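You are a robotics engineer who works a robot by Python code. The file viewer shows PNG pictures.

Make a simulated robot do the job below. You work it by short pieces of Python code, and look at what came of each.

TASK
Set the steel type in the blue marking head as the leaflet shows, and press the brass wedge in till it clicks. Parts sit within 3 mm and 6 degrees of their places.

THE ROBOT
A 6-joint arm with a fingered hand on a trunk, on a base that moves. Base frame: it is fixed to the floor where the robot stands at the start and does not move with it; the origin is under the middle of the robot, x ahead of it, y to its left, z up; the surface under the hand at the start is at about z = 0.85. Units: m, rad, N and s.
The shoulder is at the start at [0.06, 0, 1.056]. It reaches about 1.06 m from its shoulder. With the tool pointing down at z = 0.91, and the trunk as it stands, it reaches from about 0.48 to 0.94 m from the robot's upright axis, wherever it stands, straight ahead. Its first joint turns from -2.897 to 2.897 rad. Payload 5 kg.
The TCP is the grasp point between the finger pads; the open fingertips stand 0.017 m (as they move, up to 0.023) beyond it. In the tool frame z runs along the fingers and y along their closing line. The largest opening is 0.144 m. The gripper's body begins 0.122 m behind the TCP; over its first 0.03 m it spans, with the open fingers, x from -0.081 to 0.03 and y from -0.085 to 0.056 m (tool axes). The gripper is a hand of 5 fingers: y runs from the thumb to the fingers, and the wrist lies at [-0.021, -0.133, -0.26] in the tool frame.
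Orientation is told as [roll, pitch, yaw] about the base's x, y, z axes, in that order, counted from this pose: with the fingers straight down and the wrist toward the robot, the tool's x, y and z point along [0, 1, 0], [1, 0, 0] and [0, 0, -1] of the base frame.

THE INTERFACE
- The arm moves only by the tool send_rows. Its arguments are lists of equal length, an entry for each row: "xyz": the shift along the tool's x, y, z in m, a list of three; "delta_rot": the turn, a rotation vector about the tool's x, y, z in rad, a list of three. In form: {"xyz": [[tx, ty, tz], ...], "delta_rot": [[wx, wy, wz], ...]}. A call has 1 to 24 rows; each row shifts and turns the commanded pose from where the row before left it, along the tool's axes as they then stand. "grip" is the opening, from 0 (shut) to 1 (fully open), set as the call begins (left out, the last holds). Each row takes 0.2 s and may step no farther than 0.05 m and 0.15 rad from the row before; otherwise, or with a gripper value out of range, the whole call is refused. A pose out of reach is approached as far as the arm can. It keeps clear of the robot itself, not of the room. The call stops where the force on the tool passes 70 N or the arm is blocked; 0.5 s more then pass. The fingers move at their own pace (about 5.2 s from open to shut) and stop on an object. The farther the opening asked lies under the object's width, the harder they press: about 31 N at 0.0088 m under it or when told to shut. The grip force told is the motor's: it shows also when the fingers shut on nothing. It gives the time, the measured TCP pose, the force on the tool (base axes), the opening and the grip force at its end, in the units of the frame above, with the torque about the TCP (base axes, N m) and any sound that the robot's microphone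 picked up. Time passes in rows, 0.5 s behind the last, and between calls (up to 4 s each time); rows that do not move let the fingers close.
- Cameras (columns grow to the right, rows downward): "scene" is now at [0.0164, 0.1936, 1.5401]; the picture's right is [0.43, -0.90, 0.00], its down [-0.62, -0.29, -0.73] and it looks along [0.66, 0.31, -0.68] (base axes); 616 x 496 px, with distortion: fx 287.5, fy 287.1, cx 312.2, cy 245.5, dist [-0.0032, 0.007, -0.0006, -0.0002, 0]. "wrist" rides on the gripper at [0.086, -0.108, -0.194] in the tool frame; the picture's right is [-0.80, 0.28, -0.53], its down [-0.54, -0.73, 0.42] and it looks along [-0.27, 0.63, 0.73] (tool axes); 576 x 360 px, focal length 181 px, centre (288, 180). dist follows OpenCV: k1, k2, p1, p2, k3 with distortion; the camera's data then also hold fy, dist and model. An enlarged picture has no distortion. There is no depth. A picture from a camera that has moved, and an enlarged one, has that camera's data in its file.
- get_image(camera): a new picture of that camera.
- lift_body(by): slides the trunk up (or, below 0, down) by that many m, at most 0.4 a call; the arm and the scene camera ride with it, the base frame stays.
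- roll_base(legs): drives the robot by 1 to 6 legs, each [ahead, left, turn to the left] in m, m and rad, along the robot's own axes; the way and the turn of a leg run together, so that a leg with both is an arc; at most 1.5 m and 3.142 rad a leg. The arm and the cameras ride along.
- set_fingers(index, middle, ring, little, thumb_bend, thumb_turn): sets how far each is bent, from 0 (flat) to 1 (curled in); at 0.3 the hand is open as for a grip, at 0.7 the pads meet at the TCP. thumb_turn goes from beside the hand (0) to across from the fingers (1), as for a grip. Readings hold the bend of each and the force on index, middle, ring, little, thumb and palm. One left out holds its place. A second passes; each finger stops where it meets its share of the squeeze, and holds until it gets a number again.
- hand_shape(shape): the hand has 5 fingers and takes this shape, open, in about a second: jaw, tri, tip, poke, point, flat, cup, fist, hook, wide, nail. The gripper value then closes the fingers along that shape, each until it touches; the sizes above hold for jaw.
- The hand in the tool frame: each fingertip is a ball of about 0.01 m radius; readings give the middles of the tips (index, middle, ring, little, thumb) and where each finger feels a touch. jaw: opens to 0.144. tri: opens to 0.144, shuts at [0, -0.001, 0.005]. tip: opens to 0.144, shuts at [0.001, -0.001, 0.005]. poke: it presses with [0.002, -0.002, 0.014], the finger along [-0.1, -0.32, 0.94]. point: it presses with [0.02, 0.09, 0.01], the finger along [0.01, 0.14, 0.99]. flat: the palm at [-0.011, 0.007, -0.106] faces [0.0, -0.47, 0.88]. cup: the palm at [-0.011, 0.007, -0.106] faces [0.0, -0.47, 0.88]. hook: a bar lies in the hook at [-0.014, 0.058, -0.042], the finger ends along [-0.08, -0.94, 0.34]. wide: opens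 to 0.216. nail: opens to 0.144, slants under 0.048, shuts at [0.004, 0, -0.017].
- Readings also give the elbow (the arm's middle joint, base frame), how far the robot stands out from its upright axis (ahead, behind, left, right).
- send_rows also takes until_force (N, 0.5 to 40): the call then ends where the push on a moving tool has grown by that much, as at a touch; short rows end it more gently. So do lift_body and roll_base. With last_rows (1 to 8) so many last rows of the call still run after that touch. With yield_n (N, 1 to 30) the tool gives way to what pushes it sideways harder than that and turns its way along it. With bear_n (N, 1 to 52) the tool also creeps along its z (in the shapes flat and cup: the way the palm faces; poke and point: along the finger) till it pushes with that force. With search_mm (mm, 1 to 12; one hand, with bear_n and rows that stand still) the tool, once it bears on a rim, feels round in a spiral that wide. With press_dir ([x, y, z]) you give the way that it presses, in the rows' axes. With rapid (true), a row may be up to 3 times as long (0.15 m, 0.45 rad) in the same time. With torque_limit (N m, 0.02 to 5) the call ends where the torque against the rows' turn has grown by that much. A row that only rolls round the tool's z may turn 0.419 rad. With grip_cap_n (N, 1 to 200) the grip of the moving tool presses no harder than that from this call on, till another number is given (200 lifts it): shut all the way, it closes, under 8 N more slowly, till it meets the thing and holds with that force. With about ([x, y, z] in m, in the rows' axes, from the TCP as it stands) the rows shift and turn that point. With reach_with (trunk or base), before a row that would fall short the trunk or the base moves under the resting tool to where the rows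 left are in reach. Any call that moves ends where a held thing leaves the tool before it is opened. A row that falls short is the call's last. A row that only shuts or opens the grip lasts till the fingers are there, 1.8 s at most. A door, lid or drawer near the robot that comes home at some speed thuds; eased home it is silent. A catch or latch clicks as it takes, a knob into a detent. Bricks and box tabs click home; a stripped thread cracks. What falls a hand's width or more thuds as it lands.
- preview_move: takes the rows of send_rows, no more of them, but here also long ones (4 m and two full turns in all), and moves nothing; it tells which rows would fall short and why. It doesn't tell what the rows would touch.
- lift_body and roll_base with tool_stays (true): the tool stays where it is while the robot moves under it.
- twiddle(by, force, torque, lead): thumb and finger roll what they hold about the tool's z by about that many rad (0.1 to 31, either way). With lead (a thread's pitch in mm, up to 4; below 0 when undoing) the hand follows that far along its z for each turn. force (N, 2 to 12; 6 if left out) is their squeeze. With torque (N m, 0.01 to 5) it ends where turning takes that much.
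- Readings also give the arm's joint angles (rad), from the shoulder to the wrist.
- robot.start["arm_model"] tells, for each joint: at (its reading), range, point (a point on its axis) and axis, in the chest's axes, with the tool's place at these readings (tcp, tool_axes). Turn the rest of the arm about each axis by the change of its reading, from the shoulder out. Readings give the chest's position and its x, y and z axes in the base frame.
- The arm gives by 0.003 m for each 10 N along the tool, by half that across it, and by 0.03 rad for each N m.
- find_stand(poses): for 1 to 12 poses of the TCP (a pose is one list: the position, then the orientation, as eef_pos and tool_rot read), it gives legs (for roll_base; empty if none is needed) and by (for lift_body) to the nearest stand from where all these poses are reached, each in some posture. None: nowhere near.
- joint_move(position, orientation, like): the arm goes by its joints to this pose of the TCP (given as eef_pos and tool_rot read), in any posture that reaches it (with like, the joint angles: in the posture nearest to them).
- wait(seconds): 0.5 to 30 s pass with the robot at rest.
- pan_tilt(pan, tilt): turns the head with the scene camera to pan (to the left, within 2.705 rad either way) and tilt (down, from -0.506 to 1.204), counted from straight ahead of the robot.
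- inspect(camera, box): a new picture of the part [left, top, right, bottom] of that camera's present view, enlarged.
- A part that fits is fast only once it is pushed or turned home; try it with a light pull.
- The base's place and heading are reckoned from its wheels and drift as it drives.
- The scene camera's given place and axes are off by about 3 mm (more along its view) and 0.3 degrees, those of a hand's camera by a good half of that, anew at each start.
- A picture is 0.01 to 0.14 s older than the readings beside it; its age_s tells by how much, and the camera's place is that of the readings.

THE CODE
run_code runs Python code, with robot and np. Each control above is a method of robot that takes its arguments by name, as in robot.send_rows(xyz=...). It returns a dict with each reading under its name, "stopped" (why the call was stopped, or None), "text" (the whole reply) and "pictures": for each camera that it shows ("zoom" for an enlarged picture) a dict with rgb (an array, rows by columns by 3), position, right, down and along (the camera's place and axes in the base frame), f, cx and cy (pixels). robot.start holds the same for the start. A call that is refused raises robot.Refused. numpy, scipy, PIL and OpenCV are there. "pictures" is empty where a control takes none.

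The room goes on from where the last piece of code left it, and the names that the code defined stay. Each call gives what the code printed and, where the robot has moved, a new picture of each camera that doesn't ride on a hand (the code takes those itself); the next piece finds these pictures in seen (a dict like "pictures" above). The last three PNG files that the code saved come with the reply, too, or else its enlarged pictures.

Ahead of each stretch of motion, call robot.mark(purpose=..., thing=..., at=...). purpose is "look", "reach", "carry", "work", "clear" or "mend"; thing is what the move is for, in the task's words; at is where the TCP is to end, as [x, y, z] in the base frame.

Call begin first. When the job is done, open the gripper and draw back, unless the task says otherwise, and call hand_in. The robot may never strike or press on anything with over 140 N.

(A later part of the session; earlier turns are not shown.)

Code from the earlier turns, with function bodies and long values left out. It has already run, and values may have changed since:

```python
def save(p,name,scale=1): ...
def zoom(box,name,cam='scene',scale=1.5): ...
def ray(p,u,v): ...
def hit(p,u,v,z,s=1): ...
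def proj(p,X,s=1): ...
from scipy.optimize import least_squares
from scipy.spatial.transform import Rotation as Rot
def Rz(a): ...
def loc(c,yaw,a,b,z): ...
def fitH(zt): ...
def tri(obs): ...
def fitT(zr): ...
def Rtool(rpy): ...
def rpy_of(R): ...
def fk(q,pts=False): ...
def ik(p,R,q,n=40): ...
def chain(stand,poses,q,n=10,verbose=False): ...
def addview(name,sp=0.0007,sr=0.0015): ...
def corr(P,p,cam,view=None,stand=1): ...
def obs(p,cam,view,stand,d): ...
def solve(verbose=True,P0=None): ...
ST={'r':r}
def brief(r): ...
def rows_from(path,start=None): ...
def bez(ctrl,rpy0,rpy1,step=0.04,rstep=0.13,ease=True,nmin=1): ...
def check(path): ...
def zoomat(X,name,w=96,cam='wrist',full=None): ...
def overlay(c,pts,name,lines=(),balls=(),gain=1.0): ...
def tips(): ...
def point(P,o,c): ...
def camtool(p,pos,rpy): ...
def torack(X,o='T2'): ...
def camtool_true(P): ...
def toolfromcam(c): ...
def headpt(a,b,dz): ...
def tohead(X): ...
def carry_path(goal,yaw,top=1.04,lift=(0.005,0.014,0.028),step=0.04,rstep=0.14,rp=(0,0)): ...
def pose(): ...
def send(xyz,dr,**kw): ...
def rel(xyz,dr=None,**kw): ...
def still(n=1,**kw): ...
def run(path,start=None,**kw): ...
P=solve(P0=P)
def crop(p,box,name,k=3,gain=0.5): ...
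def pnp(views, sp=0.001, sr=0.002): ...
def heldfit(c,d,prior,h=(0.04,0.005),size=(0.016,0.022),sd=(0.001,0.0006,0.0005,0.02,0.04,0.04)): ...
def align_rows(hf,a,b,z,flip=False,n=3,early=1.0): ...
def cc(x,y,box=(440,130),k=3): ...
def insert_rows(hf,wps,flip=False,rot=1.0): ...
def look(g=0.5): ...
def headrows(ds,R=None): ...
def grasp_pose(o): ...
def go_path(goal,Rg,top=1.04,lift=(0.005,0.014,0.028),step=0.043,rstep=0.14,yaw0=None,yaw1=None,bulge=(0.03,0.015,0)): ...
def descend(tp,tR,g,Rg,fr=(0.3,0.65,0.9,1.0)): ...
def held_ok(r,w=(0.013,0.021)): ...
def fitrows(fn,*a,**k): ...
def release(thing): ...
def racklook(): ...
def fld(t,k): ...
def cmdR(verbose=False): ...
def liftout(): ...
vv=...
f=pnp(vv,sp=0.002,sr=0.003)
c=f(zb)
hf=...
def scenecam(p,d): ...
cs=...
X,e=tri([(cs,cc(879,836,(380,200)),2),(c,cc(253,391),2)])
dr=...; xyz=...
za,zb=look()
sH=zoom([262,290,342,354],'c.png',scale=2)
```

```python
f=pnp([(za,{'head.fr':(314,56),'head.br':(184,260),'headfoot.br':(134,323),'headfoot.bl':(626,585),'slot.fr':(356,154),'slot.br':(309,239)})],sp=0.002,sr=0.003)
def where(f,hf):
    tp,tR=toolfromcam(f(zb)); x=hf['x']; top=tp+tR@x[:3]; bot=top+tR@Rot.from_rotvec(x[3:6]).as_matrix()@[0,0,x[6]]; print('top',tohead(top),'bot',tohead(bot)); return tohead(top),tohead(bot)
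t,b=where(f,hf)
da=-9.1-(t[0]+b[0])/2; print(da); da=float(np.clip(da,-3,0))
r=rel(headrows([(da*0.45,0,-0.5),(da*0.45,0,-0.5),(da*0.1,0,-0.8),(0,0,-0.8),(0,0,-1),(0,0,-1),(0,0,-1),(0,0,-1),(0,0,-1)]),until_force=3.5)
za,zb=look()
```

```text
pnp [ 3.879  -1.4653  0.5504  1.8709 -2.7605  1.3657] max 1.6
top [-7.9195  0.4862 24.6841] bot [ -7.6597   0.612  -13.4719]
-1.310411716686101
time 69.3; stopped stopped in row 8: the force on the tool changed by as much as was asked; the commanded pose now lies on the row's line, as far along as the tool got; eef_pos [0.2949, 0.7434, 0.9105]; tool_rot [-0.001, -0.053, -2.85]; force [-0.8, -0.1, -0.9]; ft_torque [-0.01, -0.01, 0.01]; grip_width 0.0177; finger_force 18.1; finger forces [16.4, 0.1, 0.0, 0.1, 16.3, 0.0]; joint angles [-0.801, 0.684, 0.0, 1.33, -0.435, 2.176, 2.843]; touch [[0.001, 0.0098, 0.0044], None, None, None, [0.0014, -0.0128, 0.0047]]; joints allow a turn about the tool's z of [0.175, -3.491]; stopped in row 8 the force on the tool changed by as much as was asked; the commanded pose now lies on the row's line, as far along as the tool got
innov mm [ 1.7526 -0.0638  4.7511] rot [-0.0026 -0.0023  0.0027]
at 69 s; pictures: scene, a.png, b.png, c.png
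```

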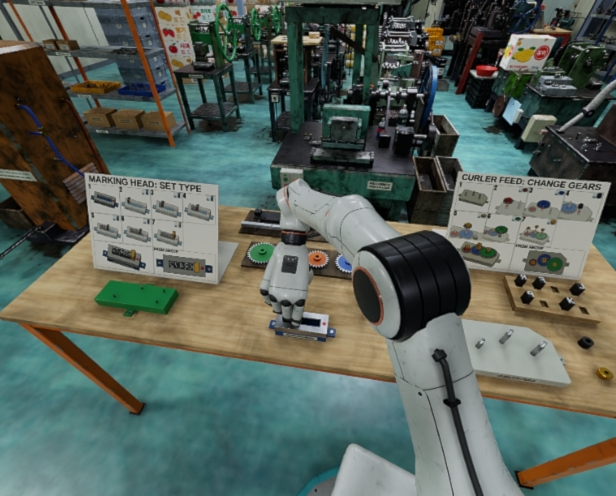

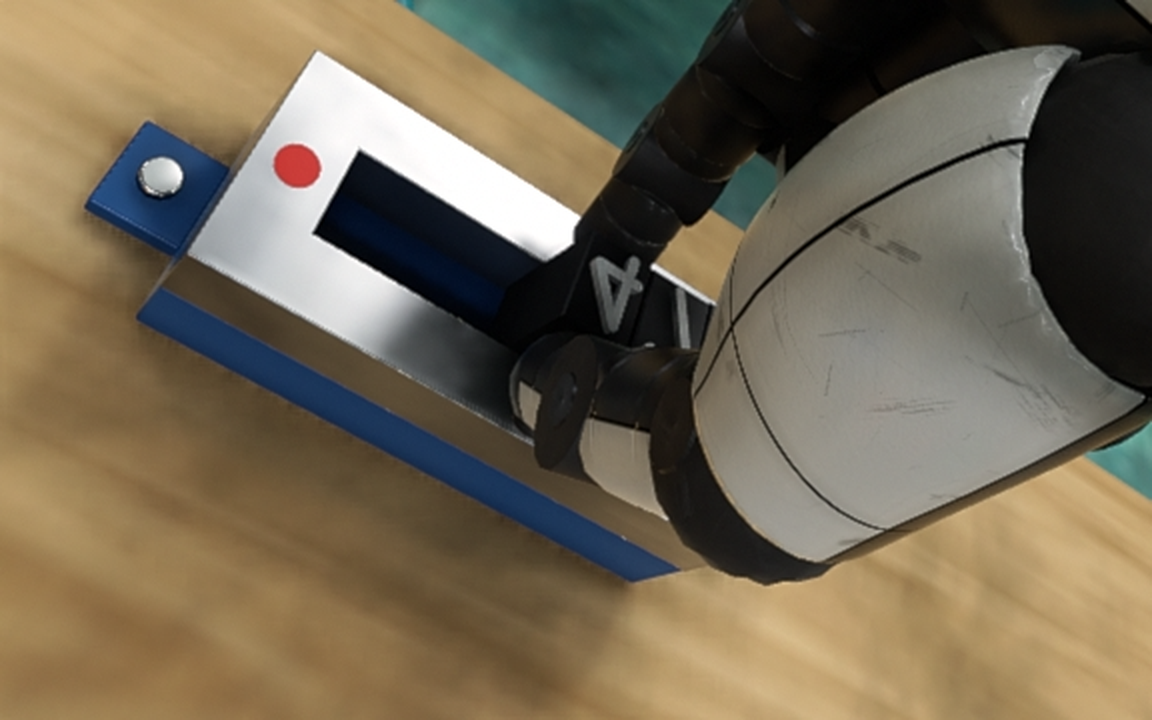

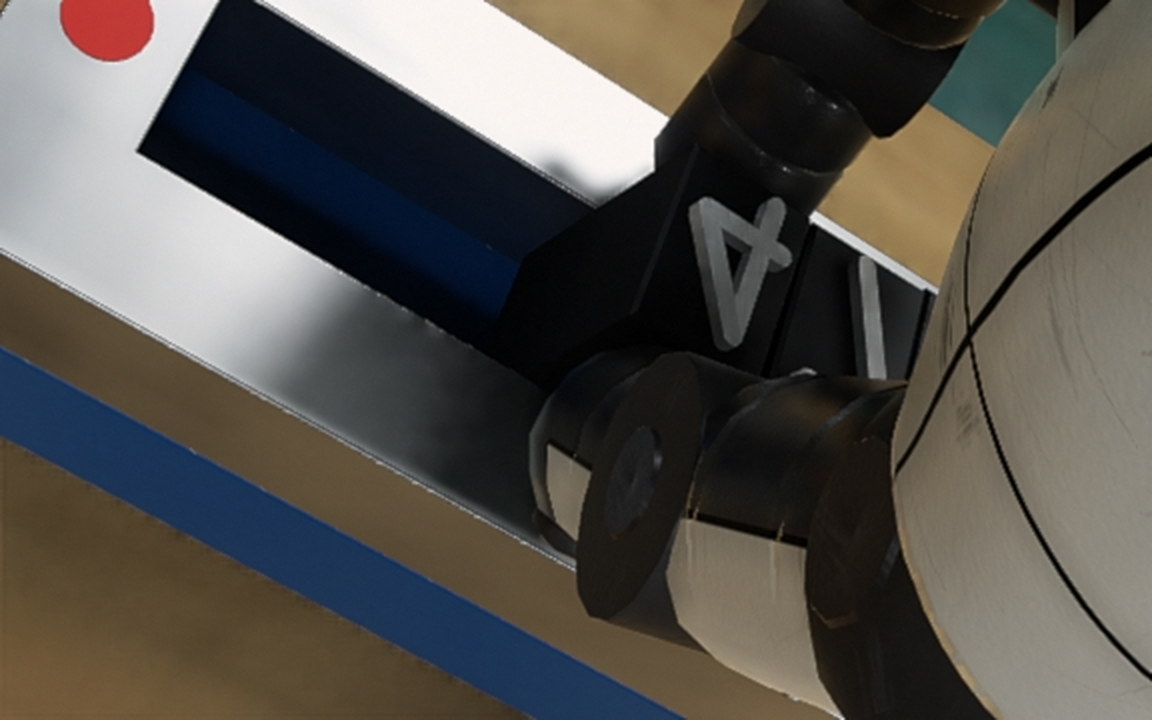

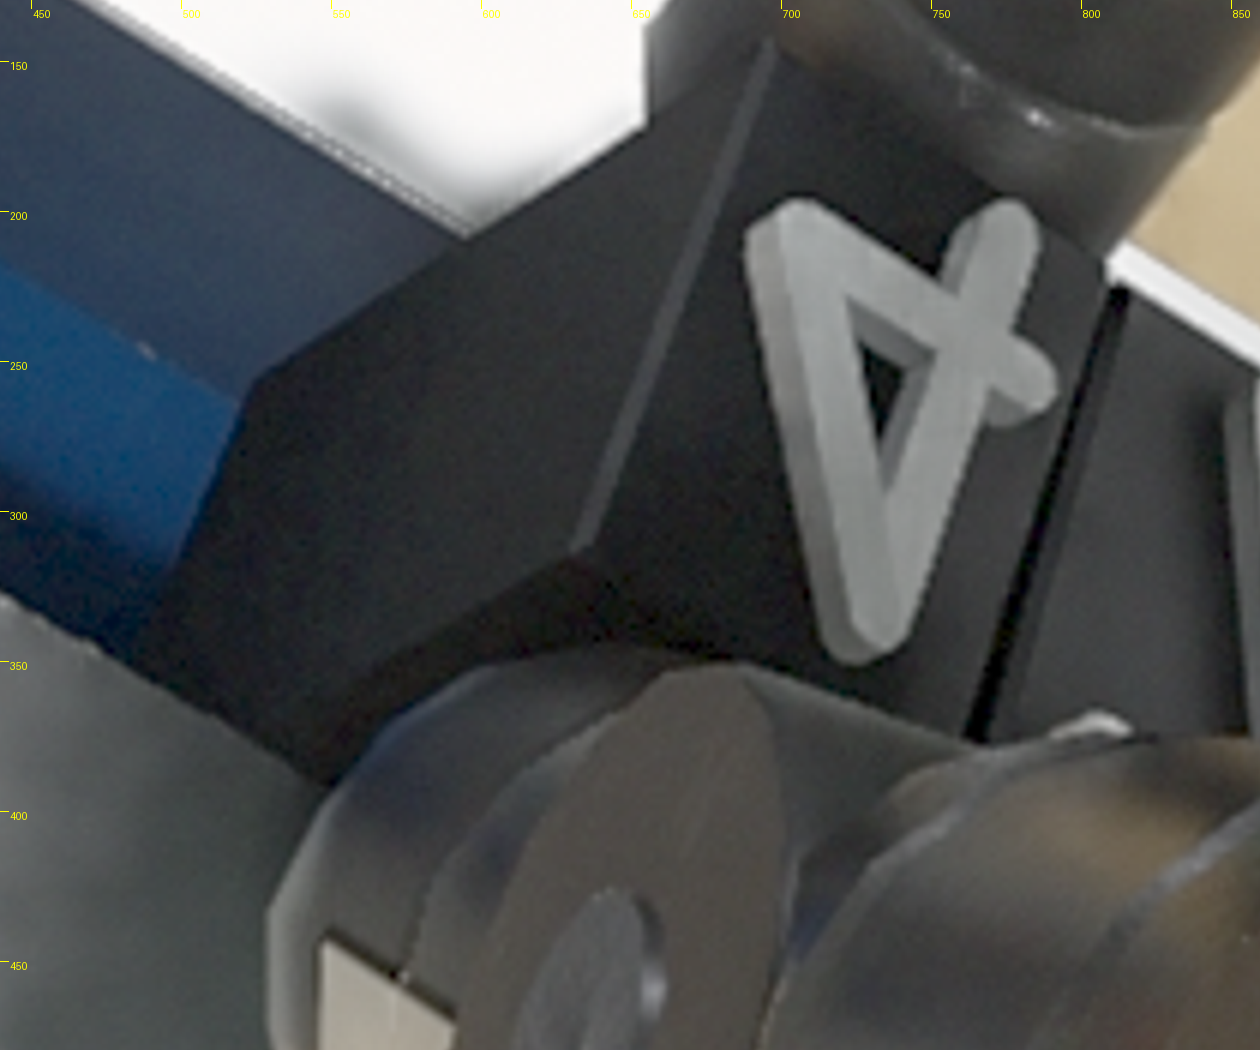

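```python
def release(thing):
    robot.mark(purpose='clear',thing=thing,at=(pose()[0]+[0,0,0.03]).tolist())
    return rel([[0,0,0]]+headrows([(0,0,4),(0,0,11),(0,0,15)]),grip=0.255)
r=release('steel type 4')
gR,RR=grasp_pose('R')
ST['R']=cmdR()
path=fitrows(go_path,gR+[0,0,0.035],RR,lift=(),top=1.05,yaw0=-2.85,yaw1=0.22,rstep=0.14); check(path)
xyz,dr=rows_from(path); pv=robot.preview_move(xyz=xyz,delta_rot=dr)['text']; print(pv)
if r['grip_width']>0.03 and pv.startswith('every row'):
    robot.mark(purpose='reach',thing='steel type R',at=gR.tolist())
    r=run(path)
za,zb,sH=racklook()
```

```text
time 71.5; stopped None; eef_pos [0.2942, 0.7438, 0.9415]; tool_rot [-0.003, -0.053, -2.852]; force [-0.6, 0.0, 0.5]; ft_torque [0.0, 0.0, -0.03]; grip_width 0.0373; finger_force 0.0; finger forces [0.1, 0.0, 0.1, 0.0, 0.0, 0.0]; joint angles [-0.799, 0.656, 0.0, 1.299, -0.487, 2.267, 2.805]; joints allow a turn about the tool's z of [0.175, -3.491]
innov mm [-0.7  0.4  1. ] rot [ 0.0019  0.0006 -0.0021]
rows 24 err 0.0001 minsv 0.037 maxdq 0.42 margin 0.10 end [ 0.3153  0.5917  0.      1.4165  0.423   0.707  -1.1315]
every row is in reach
fingertips at the last pose, as now bent (base frame): [[0.733, 0.21, 0.928], [0.7, 0.19, 0.999], [0.7, 0.166, 1.011], [0.701, 0.149, 1.02], [0.676, 0.197, 0.928]]
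time 77.4; stopped None; eef_pos [0.7046, 0.2041, 0.9323]; tool_rot [0.002, -0.043, 0.224]; force [0.4, -0.4, -0.3]; ft_torque [0.0, 0.01, -0.03]; grip_width 0.0372; finger_force 0.1; finger forces [0.0, 0.0, 0.1, 0.0, 0.0, 0.0]; joint angles [0.316, 0.586, 0.0, 1.428, 0.435, 0.7, -1.138]; joints allow a turn about the tool's z of [0.175, -1.047]
innov mm [-0.4725  0.4647 -1.2855] rot [ 0.0026 -0.0025  0.0008]
at 77 s; pictures: scene, a.png, b.png, c.png
```

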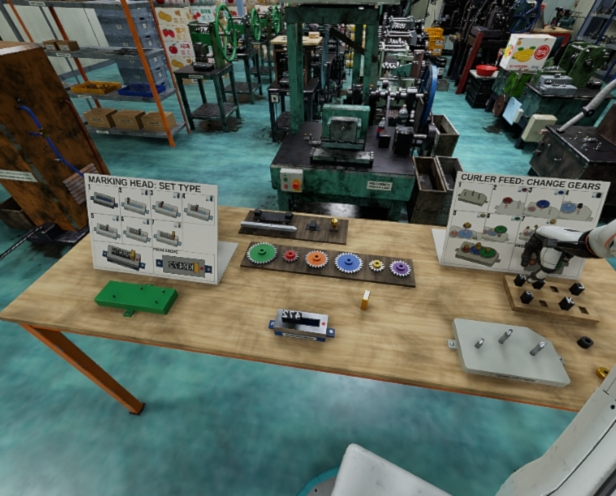

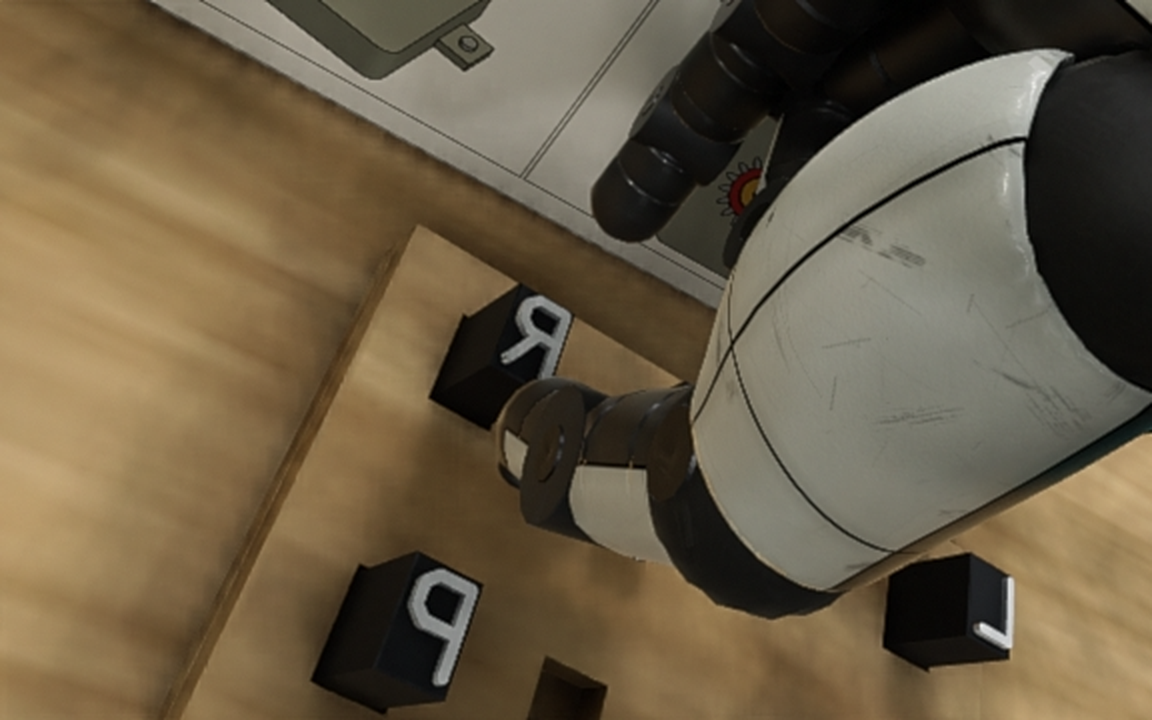

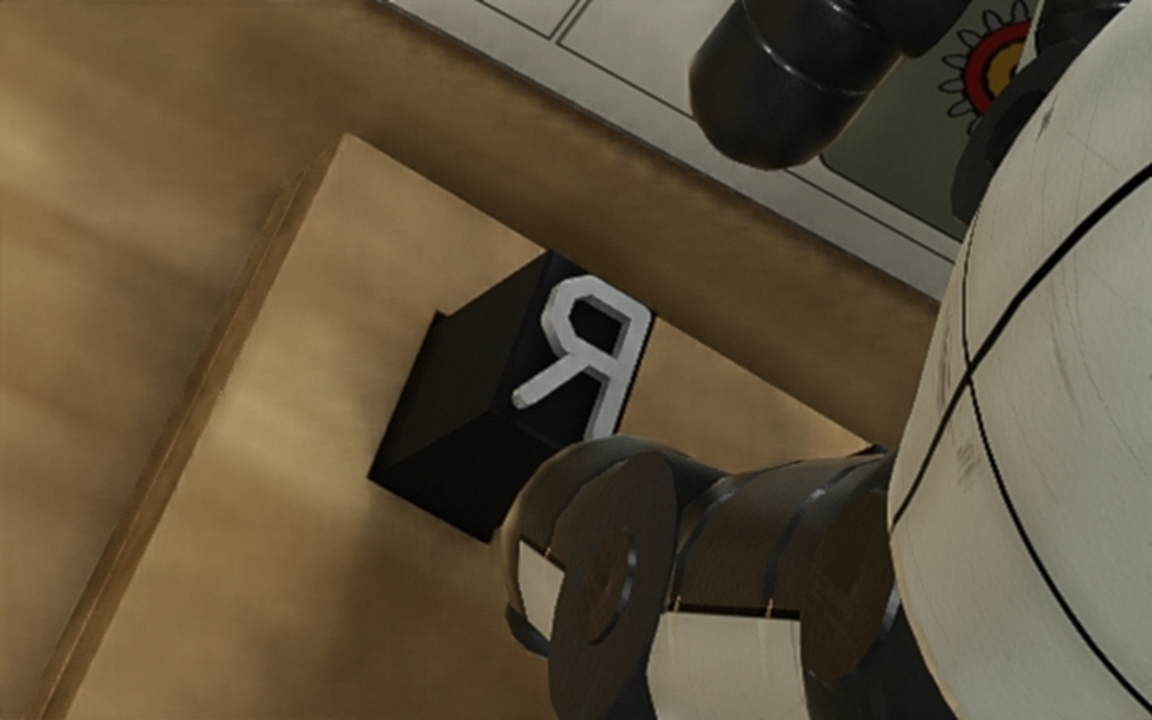

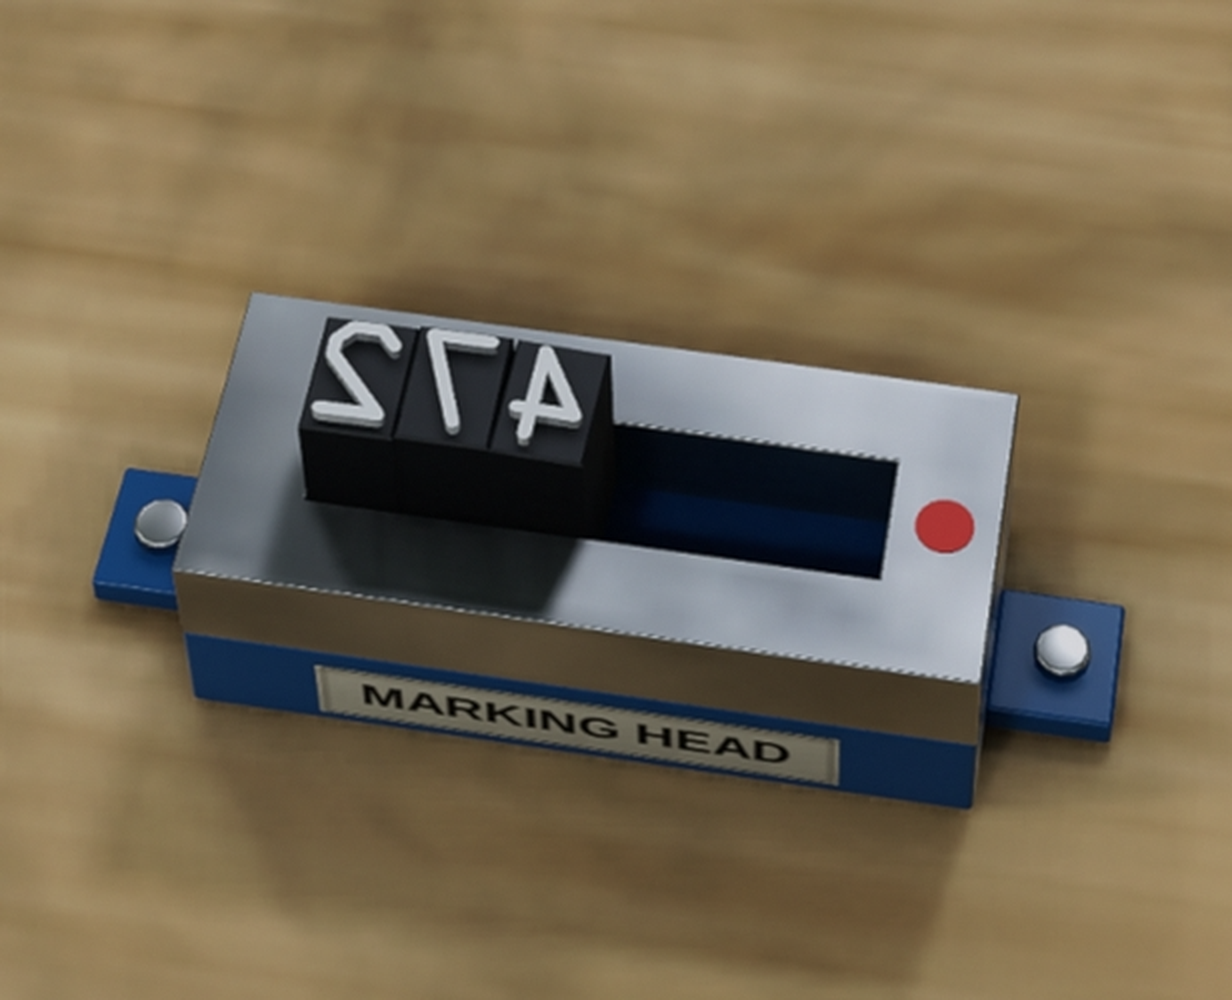

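```python
vR=[(zb,{'R.bl':(550,249),'R.br':(657,314),'R.fl':(490,410),'holeR.fl':(366,479),'holeR.fr':(488,545),'rack.bl':(347,132)}),
 (za,{'holeT2.bl':(545,655),'holeT2.br':(608,686),'P.bl':(417,551),'P.br':(484,584),'holeP.fl':(310,681),'holeP.fr':(386,715),'holeL.fl':(882,647),'holeL.fr':(929,671),'L.bl':(970,552),'L.fr':(1012,659)})]
f=pnp(vR); tp,tR=toolfromcam(f(zb)); print(tp,rpy_of(tR),pose()[0],gR)
r=descend(tp,cmdR(),gR,RR)
za,zb=look()
```

```text
pnp [ 1.163   0.1981  0.0073 -0.4987  0.0866  0.7149] max 3.1
[0.7043 0.2037 0.9325] [ 0.0006 -0.0419  0.2223] [0.7046 0.2041 0.9324] [0.7051 0.2036 0.8986]
time 78.6; stopped None; eef_pos [0.7069, 0.2044, 0.8972]; tool_rot [0.001, -0.04, 0.224]; force [-0.6, 0.0, 0.1]; ft_torque [-0.02, 0.02, -0.02]; grip_width 0.0372; finger_force 0.1; finger forces [0.1, 0.1, 0.0, 0.0, 0.0, 0.1]; joint angles [0.316, 0.63, 0.0, 1.447, 0.506, 0.642, -1.19]; joints allow a turn about the tool's z of [0.175, -1.047]
innov mm [ 1.4043  0.3692 -1.3   ] rot [-0.001   0.0024  0.0001]
at 79 s; pictures: scene, a.png, b.png, c.png
```

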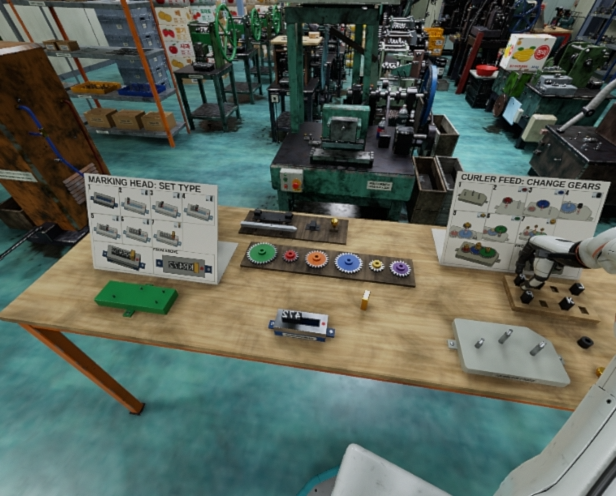

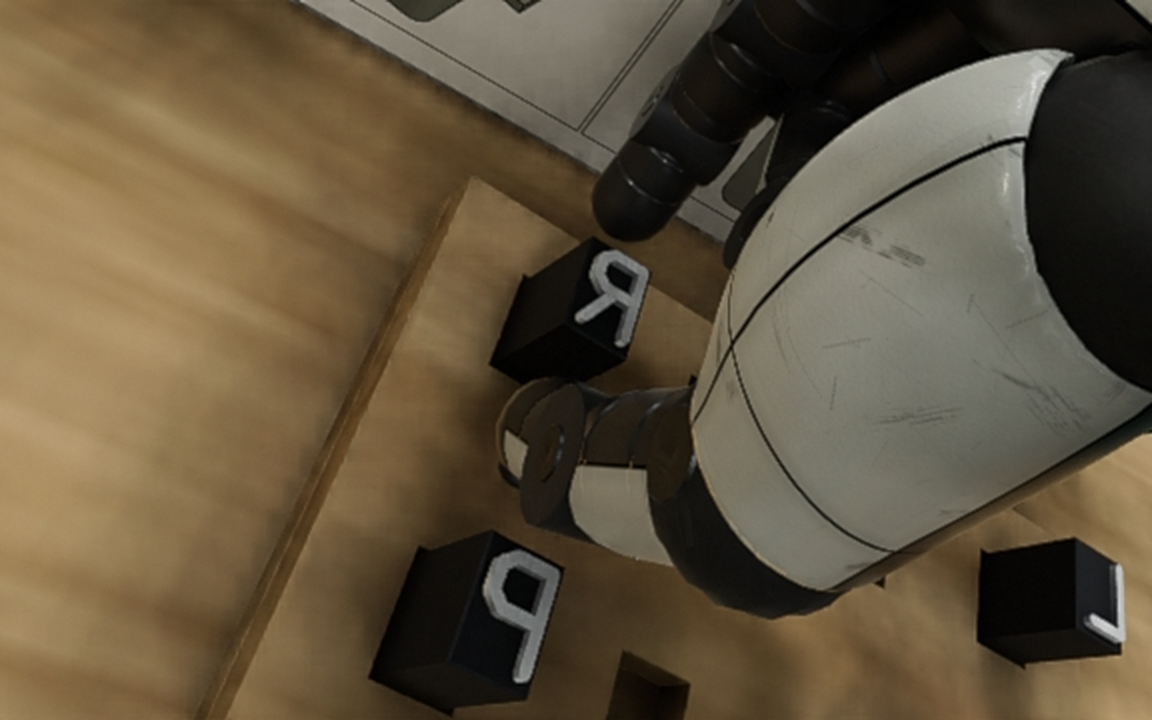

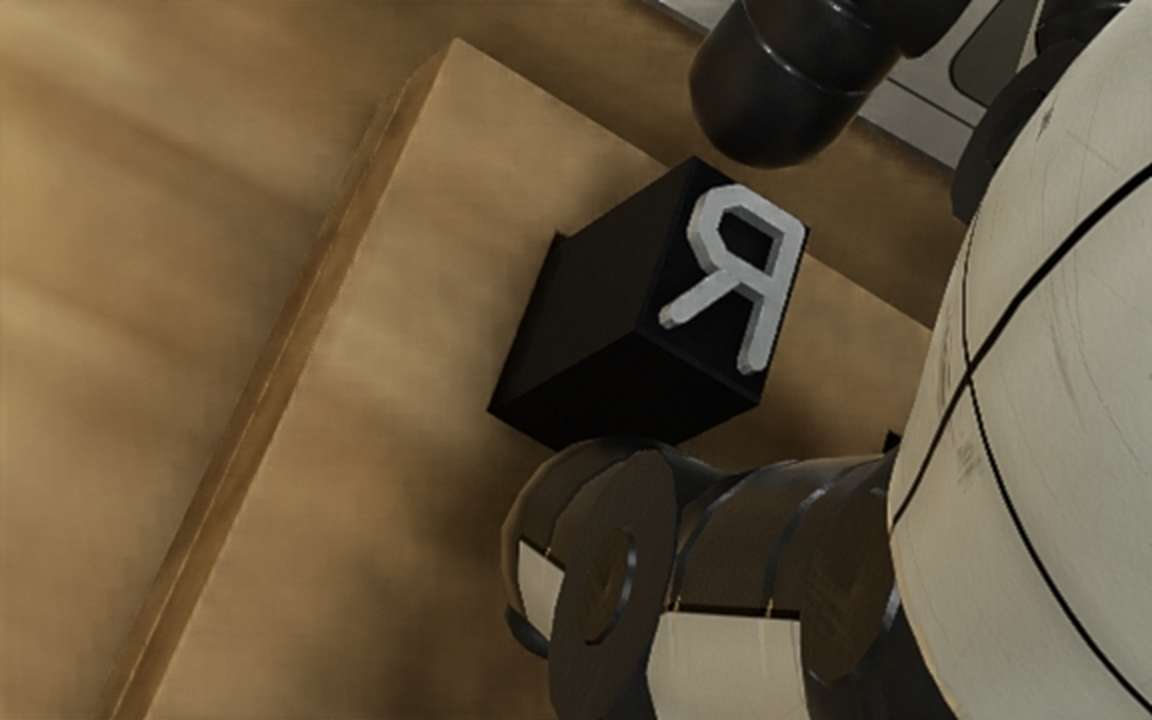

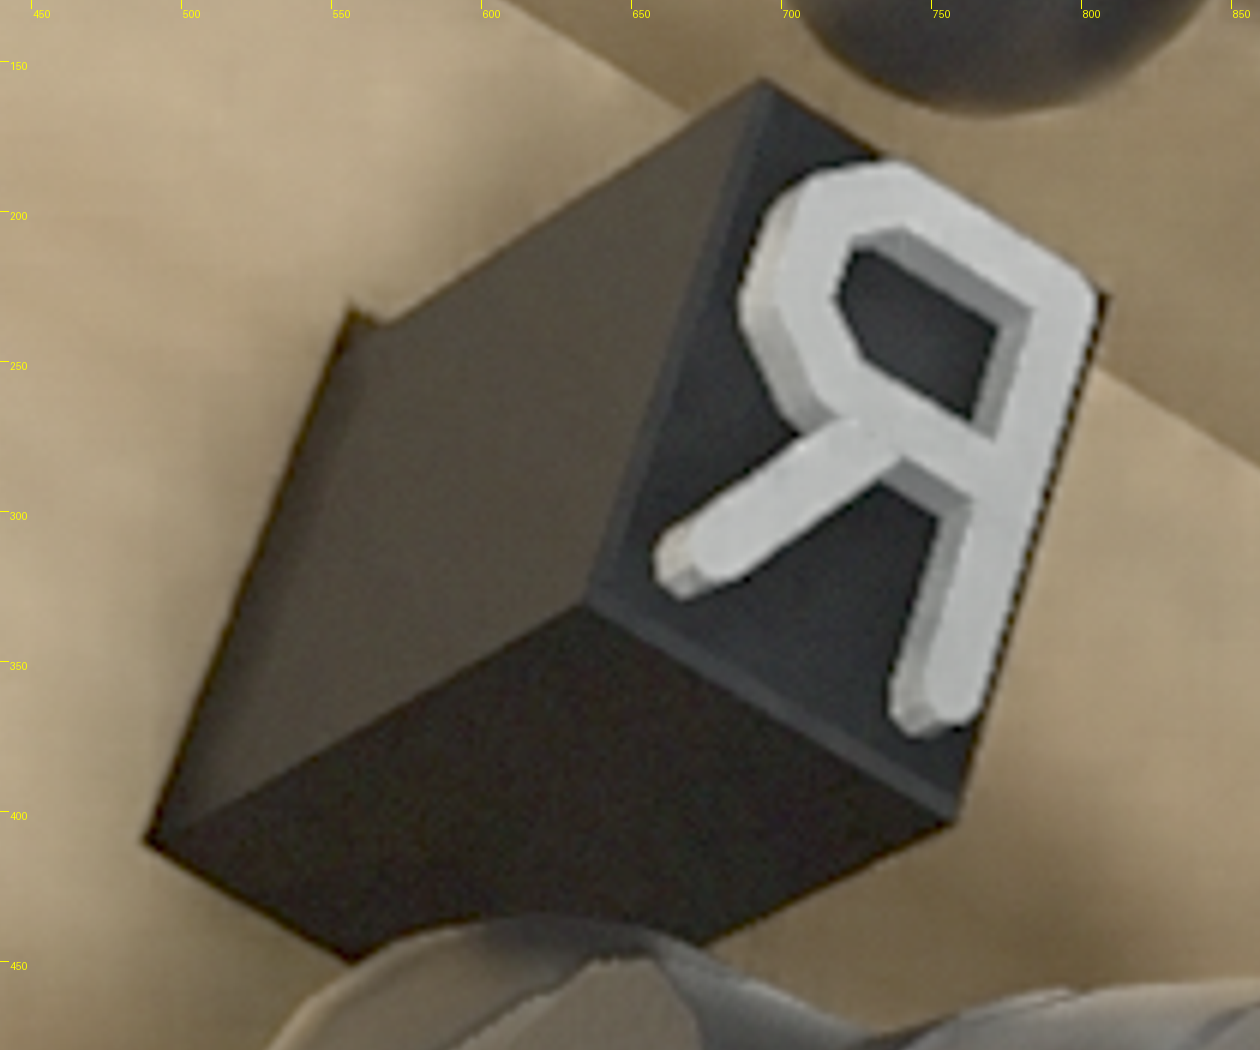

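```python
f=pnp([(zb,{'R.bl':cc(763,76),'R.br':cc(1111,294),'R.fl':cc(584,602),'R.fr':cc(958,824),'holeR.fl':cc(139,843),'rack.bl':(457,37)}),
 (za,{'holeT2.bl':(623,650),'holeT2.br':(691,685),'P.bl':(493,530),'P.br':(565,568),'holeP.fl':(368,678),'holeP.fr':(451,716),'holeL.fl':(976,640),'holeL.fr':(1025,667),'L.bl':(1075,537),'L.fr':(1123,654)})])
tp,tR=toolfromcam(f(zb)); topR=tR.T@(point(P,'R','c')-tp); print(topR*1000)
r=still(1,grip=0,grip_cap_n=18)
if held_ok(r):
    ST['R']=cmdR()
    Rg=Rtool([0,0,P['hyaw']+0.005])@Rot.from_rotvec([-0.048,-0.012,0]).as_matrix()
    path=fitrows(go_path,headpt(0.014,0.0,0.048),Rg); check(path)
    robot.mark(purpose='carry',thing='steel type R',at=headpt(0.0073,0,0.02).tolist())
    r=run(path); print(r['fingertips'])
za,zb=look()
```

```text
pnp [ 0.756  -0.1571 -1.1656 -1.8791  1.069  -0.2584] max 3.7
[ 1.1995 -0.4899 -2.8706]
time 80.3; stopped None; eef_pos [0.7068, 0.2044, 0.8972]; tool_rot [0.002, -0.044, 0.226]; force [-0.5, -0.3, 0.0]; ft_torque [0.01, -0.03, 0.0]; grip_width 0.0163; finger_force 17.8; finger forces [17.7, 0.1, 0.0, 0.1, 17.6, 0.0]; joint angles [0.316, 0.63, 0.0, 1.449, 0.508, 0.641, -1.192]; mean force [0.01, -0.12, 0.24]; touch [[0.0017, 0.0097, 0.0062], None, None, None, [0.0, -0.0123, 0.0037]]; joints allow a turn about the tool's z of [0.175, -1.047]
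innov mm [ 0.5406  0.1684 -0.593 ] rot [ 0.0015 -0.0028  0.0021]
rows 23 err 0.0001 minsv 0.056 maxdq 0.19 margin 0.28 end [-1.041  -0.0579  0.      2.2824 -1.1069  0.678   1.2827]
time 86.1; stopped None; eef_pos [0.3012, 0.7153, 0.9399]; tool_rot [-0.01, -0.049, 0.295]; force [-0.4, -0.9, -0.6]; ft_torque [0.03, -0.01, 0.04]; grip_width 0.0158; finger_force 18.2; finger forces [16.7, 0.0, 0.1, 0.0, 16.8, 0.0]; joint angles [-1.033, -0.075, 0.0, 2.295, -1.101, 0.672, 1.276]; touch [[0.002, 0.0104, 0.0053], None, None, None, [0.0012, -0.0122, 0.0041]]; joints allow a turn about the tool's z of [3.142, -0.349]
innov mm [-1.7208 -1.9121  0.984 ] rot [ 0.0022 -0.0004  0.0015]
[[0.0017, 0.0157, 0.0065], [-0.0116, -0.0027, -0.0844], [-0.0357, -0.006, -0.0927], [-0.0512, -0.0083, -0.1001], [0.0015, -0.0206, 0.0046]]
at 86 s; pictures: scene, a.png, b.png, c.png
```

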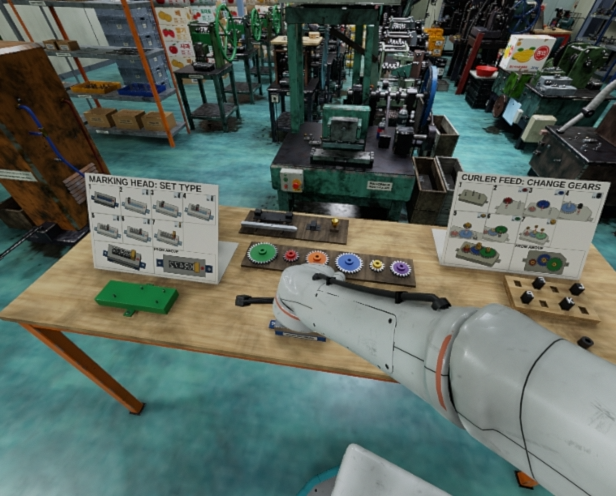

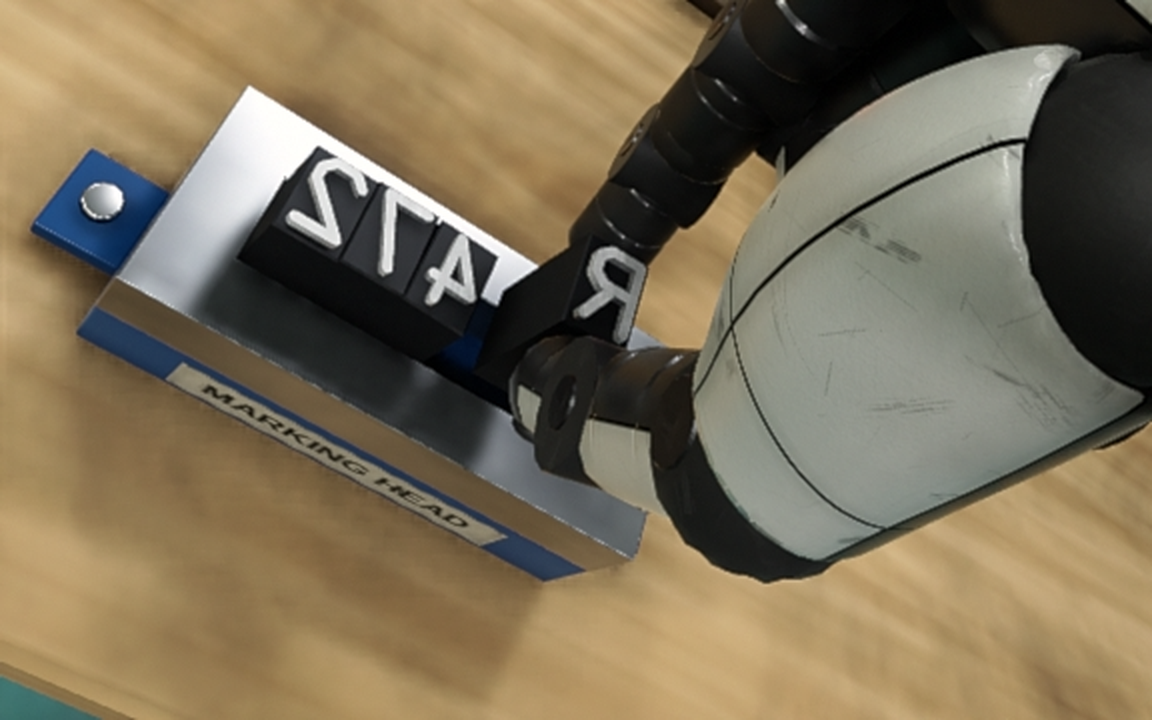

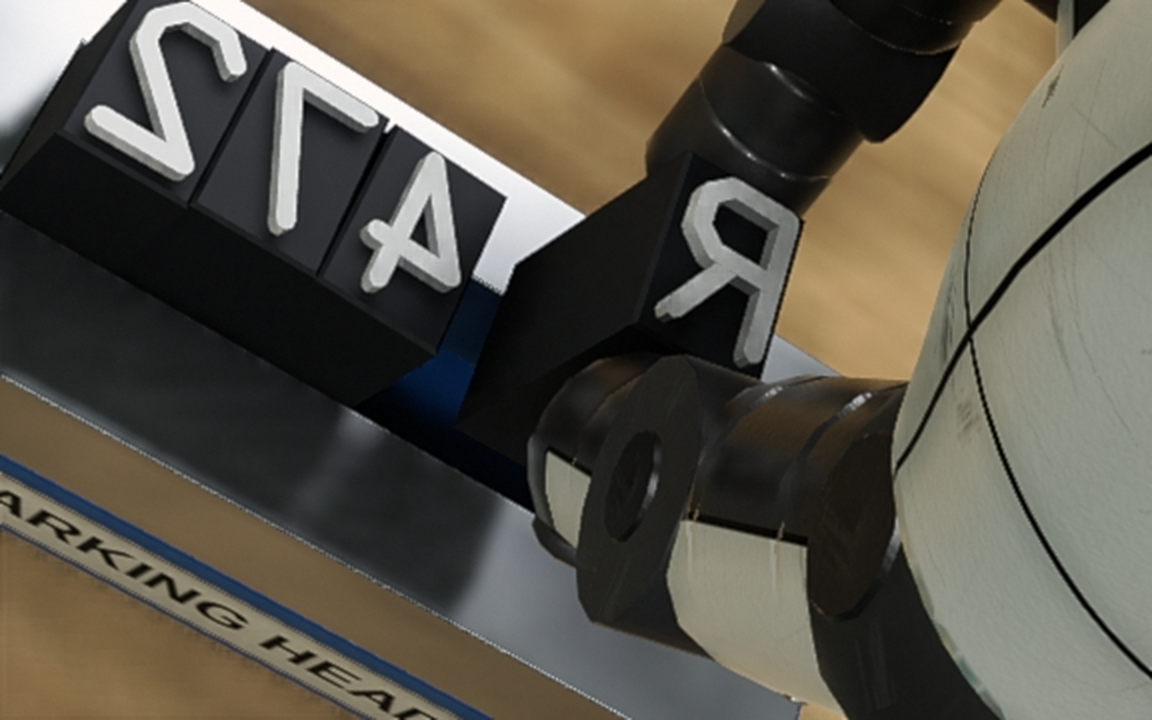

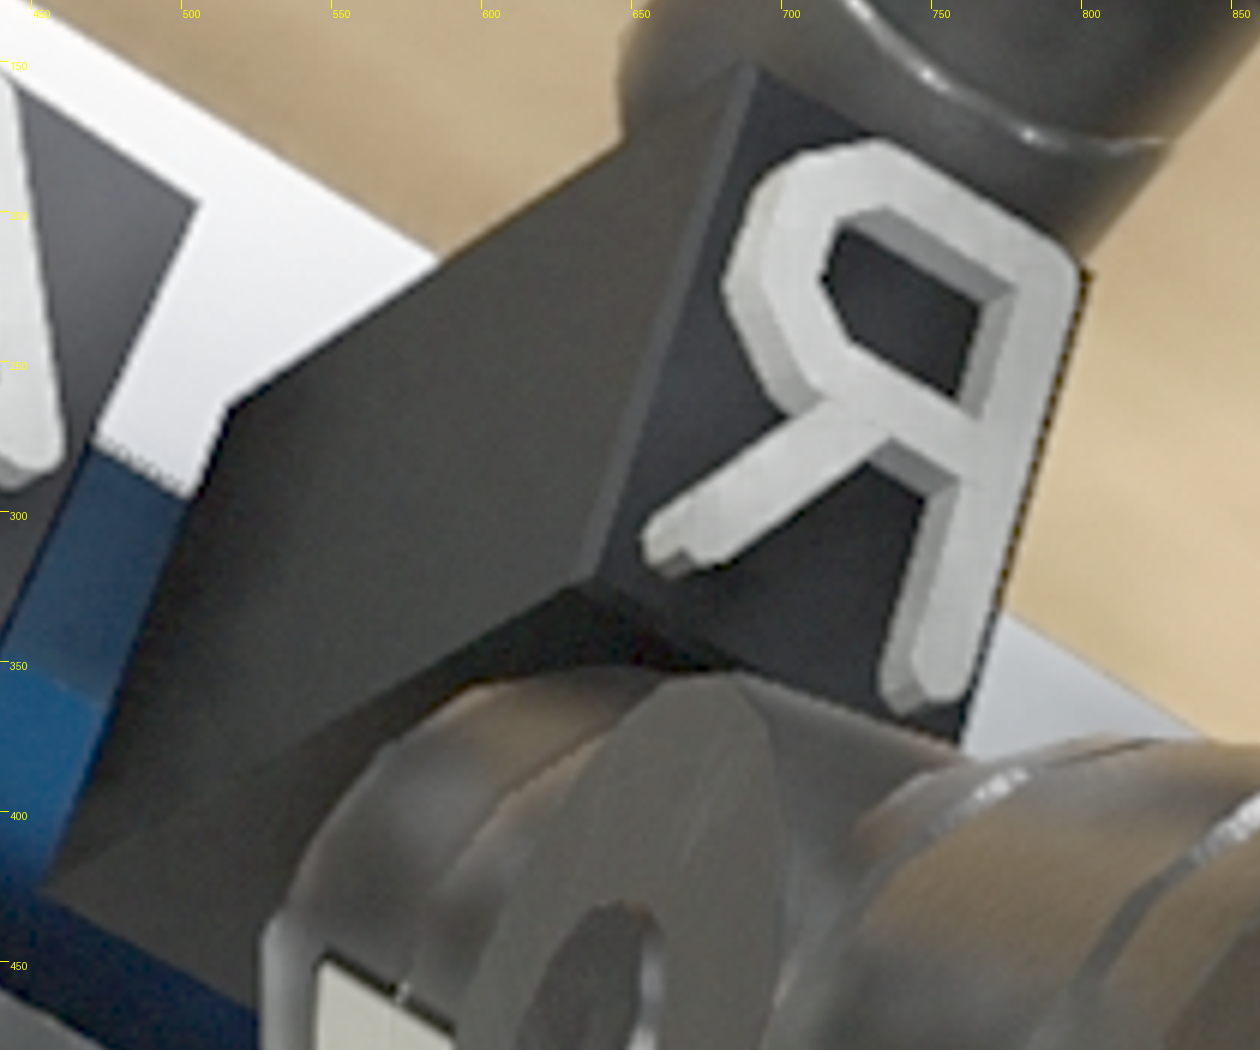

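```python
f=pnp([(za,{'head.bl':(249,84),'head.fl':(114,275),'head.fr':(634,559),'headfoot.fl':(75,333),'headfoot.fr':(546,582),'slot.bl':(286,175),'slot.fl':(236,257)})])
c=f(zb)
hf=heldfit(c,{'t.bl':cc(747,61),'t.br':cc(1094,271),'t.fl':cc(580,582),'b.bl':cc(229,406),'b.fl':cc(44,889)},[0.0012,0.0004,-0.0027],h=(0.0380,0.0005))
print(tohead(hf['tp']),rpy_of(hf['tR']))
print([tohead(hit(c,*uv,headpt(0,0,0.0212)[2],2)).round(1) for uv in [cc(202,203),(436,355),(316,276)]])
```

```text
pnp [ 0.8244 -0.2356 -0.3565 -0.2801 -0.1255  1.6272] max 2.9
in tool mm [ 1.487   0.3569 -2.1433] rot [ 0.062   0.0117 -0.0129] h 0.0383 max 1.3 sd [0.1783 0.2348 0.3949 5.3202 4.1286 4.2508 0.3532]
top [15.3672 -1.8271 50.855 ] bottom [15.4352 -2.3019 12.5761] rpy in head [-0.0015  0.0124  0.0183]
[16.8835 -2.0691 48.7162] [-0.0131 -0.0497  0.2941]
[array([ 0.1, 10.3, 21.2]), array([ -0.5, -11.4,  21.2]), array([-16.6, -10.5,  21.2])]
at 86 s; pictures: none, as the robot has not moved
```

```python
xyz,dr=insert_rows(hf,[(13,-0.5,10),(11.5,-0.5,7),(11,-0.5,4.5),(11,-0.5,2),(11,-0.5,-0.5),(10.7,-0.5,-3.5),(10.3,-0.5,-7),(9.8,-0.5,-11),(9.3,-0.5,-13.5)],rot=0.7)
r=send(xyz+[[0,0,0]]*2,dr+[[0,0,0]]*2,until_force=4)
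za,zb=look()
```

```text
time 88.4; stopped None; eef_pos [0.3013, 0.722, 0.9139]; tool_rot [-0.012, -0.058, 0.286]; force [0.2, -0.3, -0.8]; ft_torque [0.04, 0.02, 0.0]; grip_width 0.0158; finger_force 17.8; finger forces [16.8, 0.0, 0.0, 0.0, 16.8, 0.1]; joint angles [-1.049, -0.014, 0.0, 2.309, -1.208, 0.641, 1.431]; mean force [-0.37, 0.62, -1.12]; touch [[0.0021, 0.0096, 0.0061], None, None, None, [0.0012, -0.0122, 0.004]]; joints allow a turn about the tool's z of [3.142, -0.349]
innov mm [0.318  0.2098 0.149 ] rot [-0.0026 -0.0013  0.004 ]
at 88 s; pictures: scene, a.png, b.png, c.png
```

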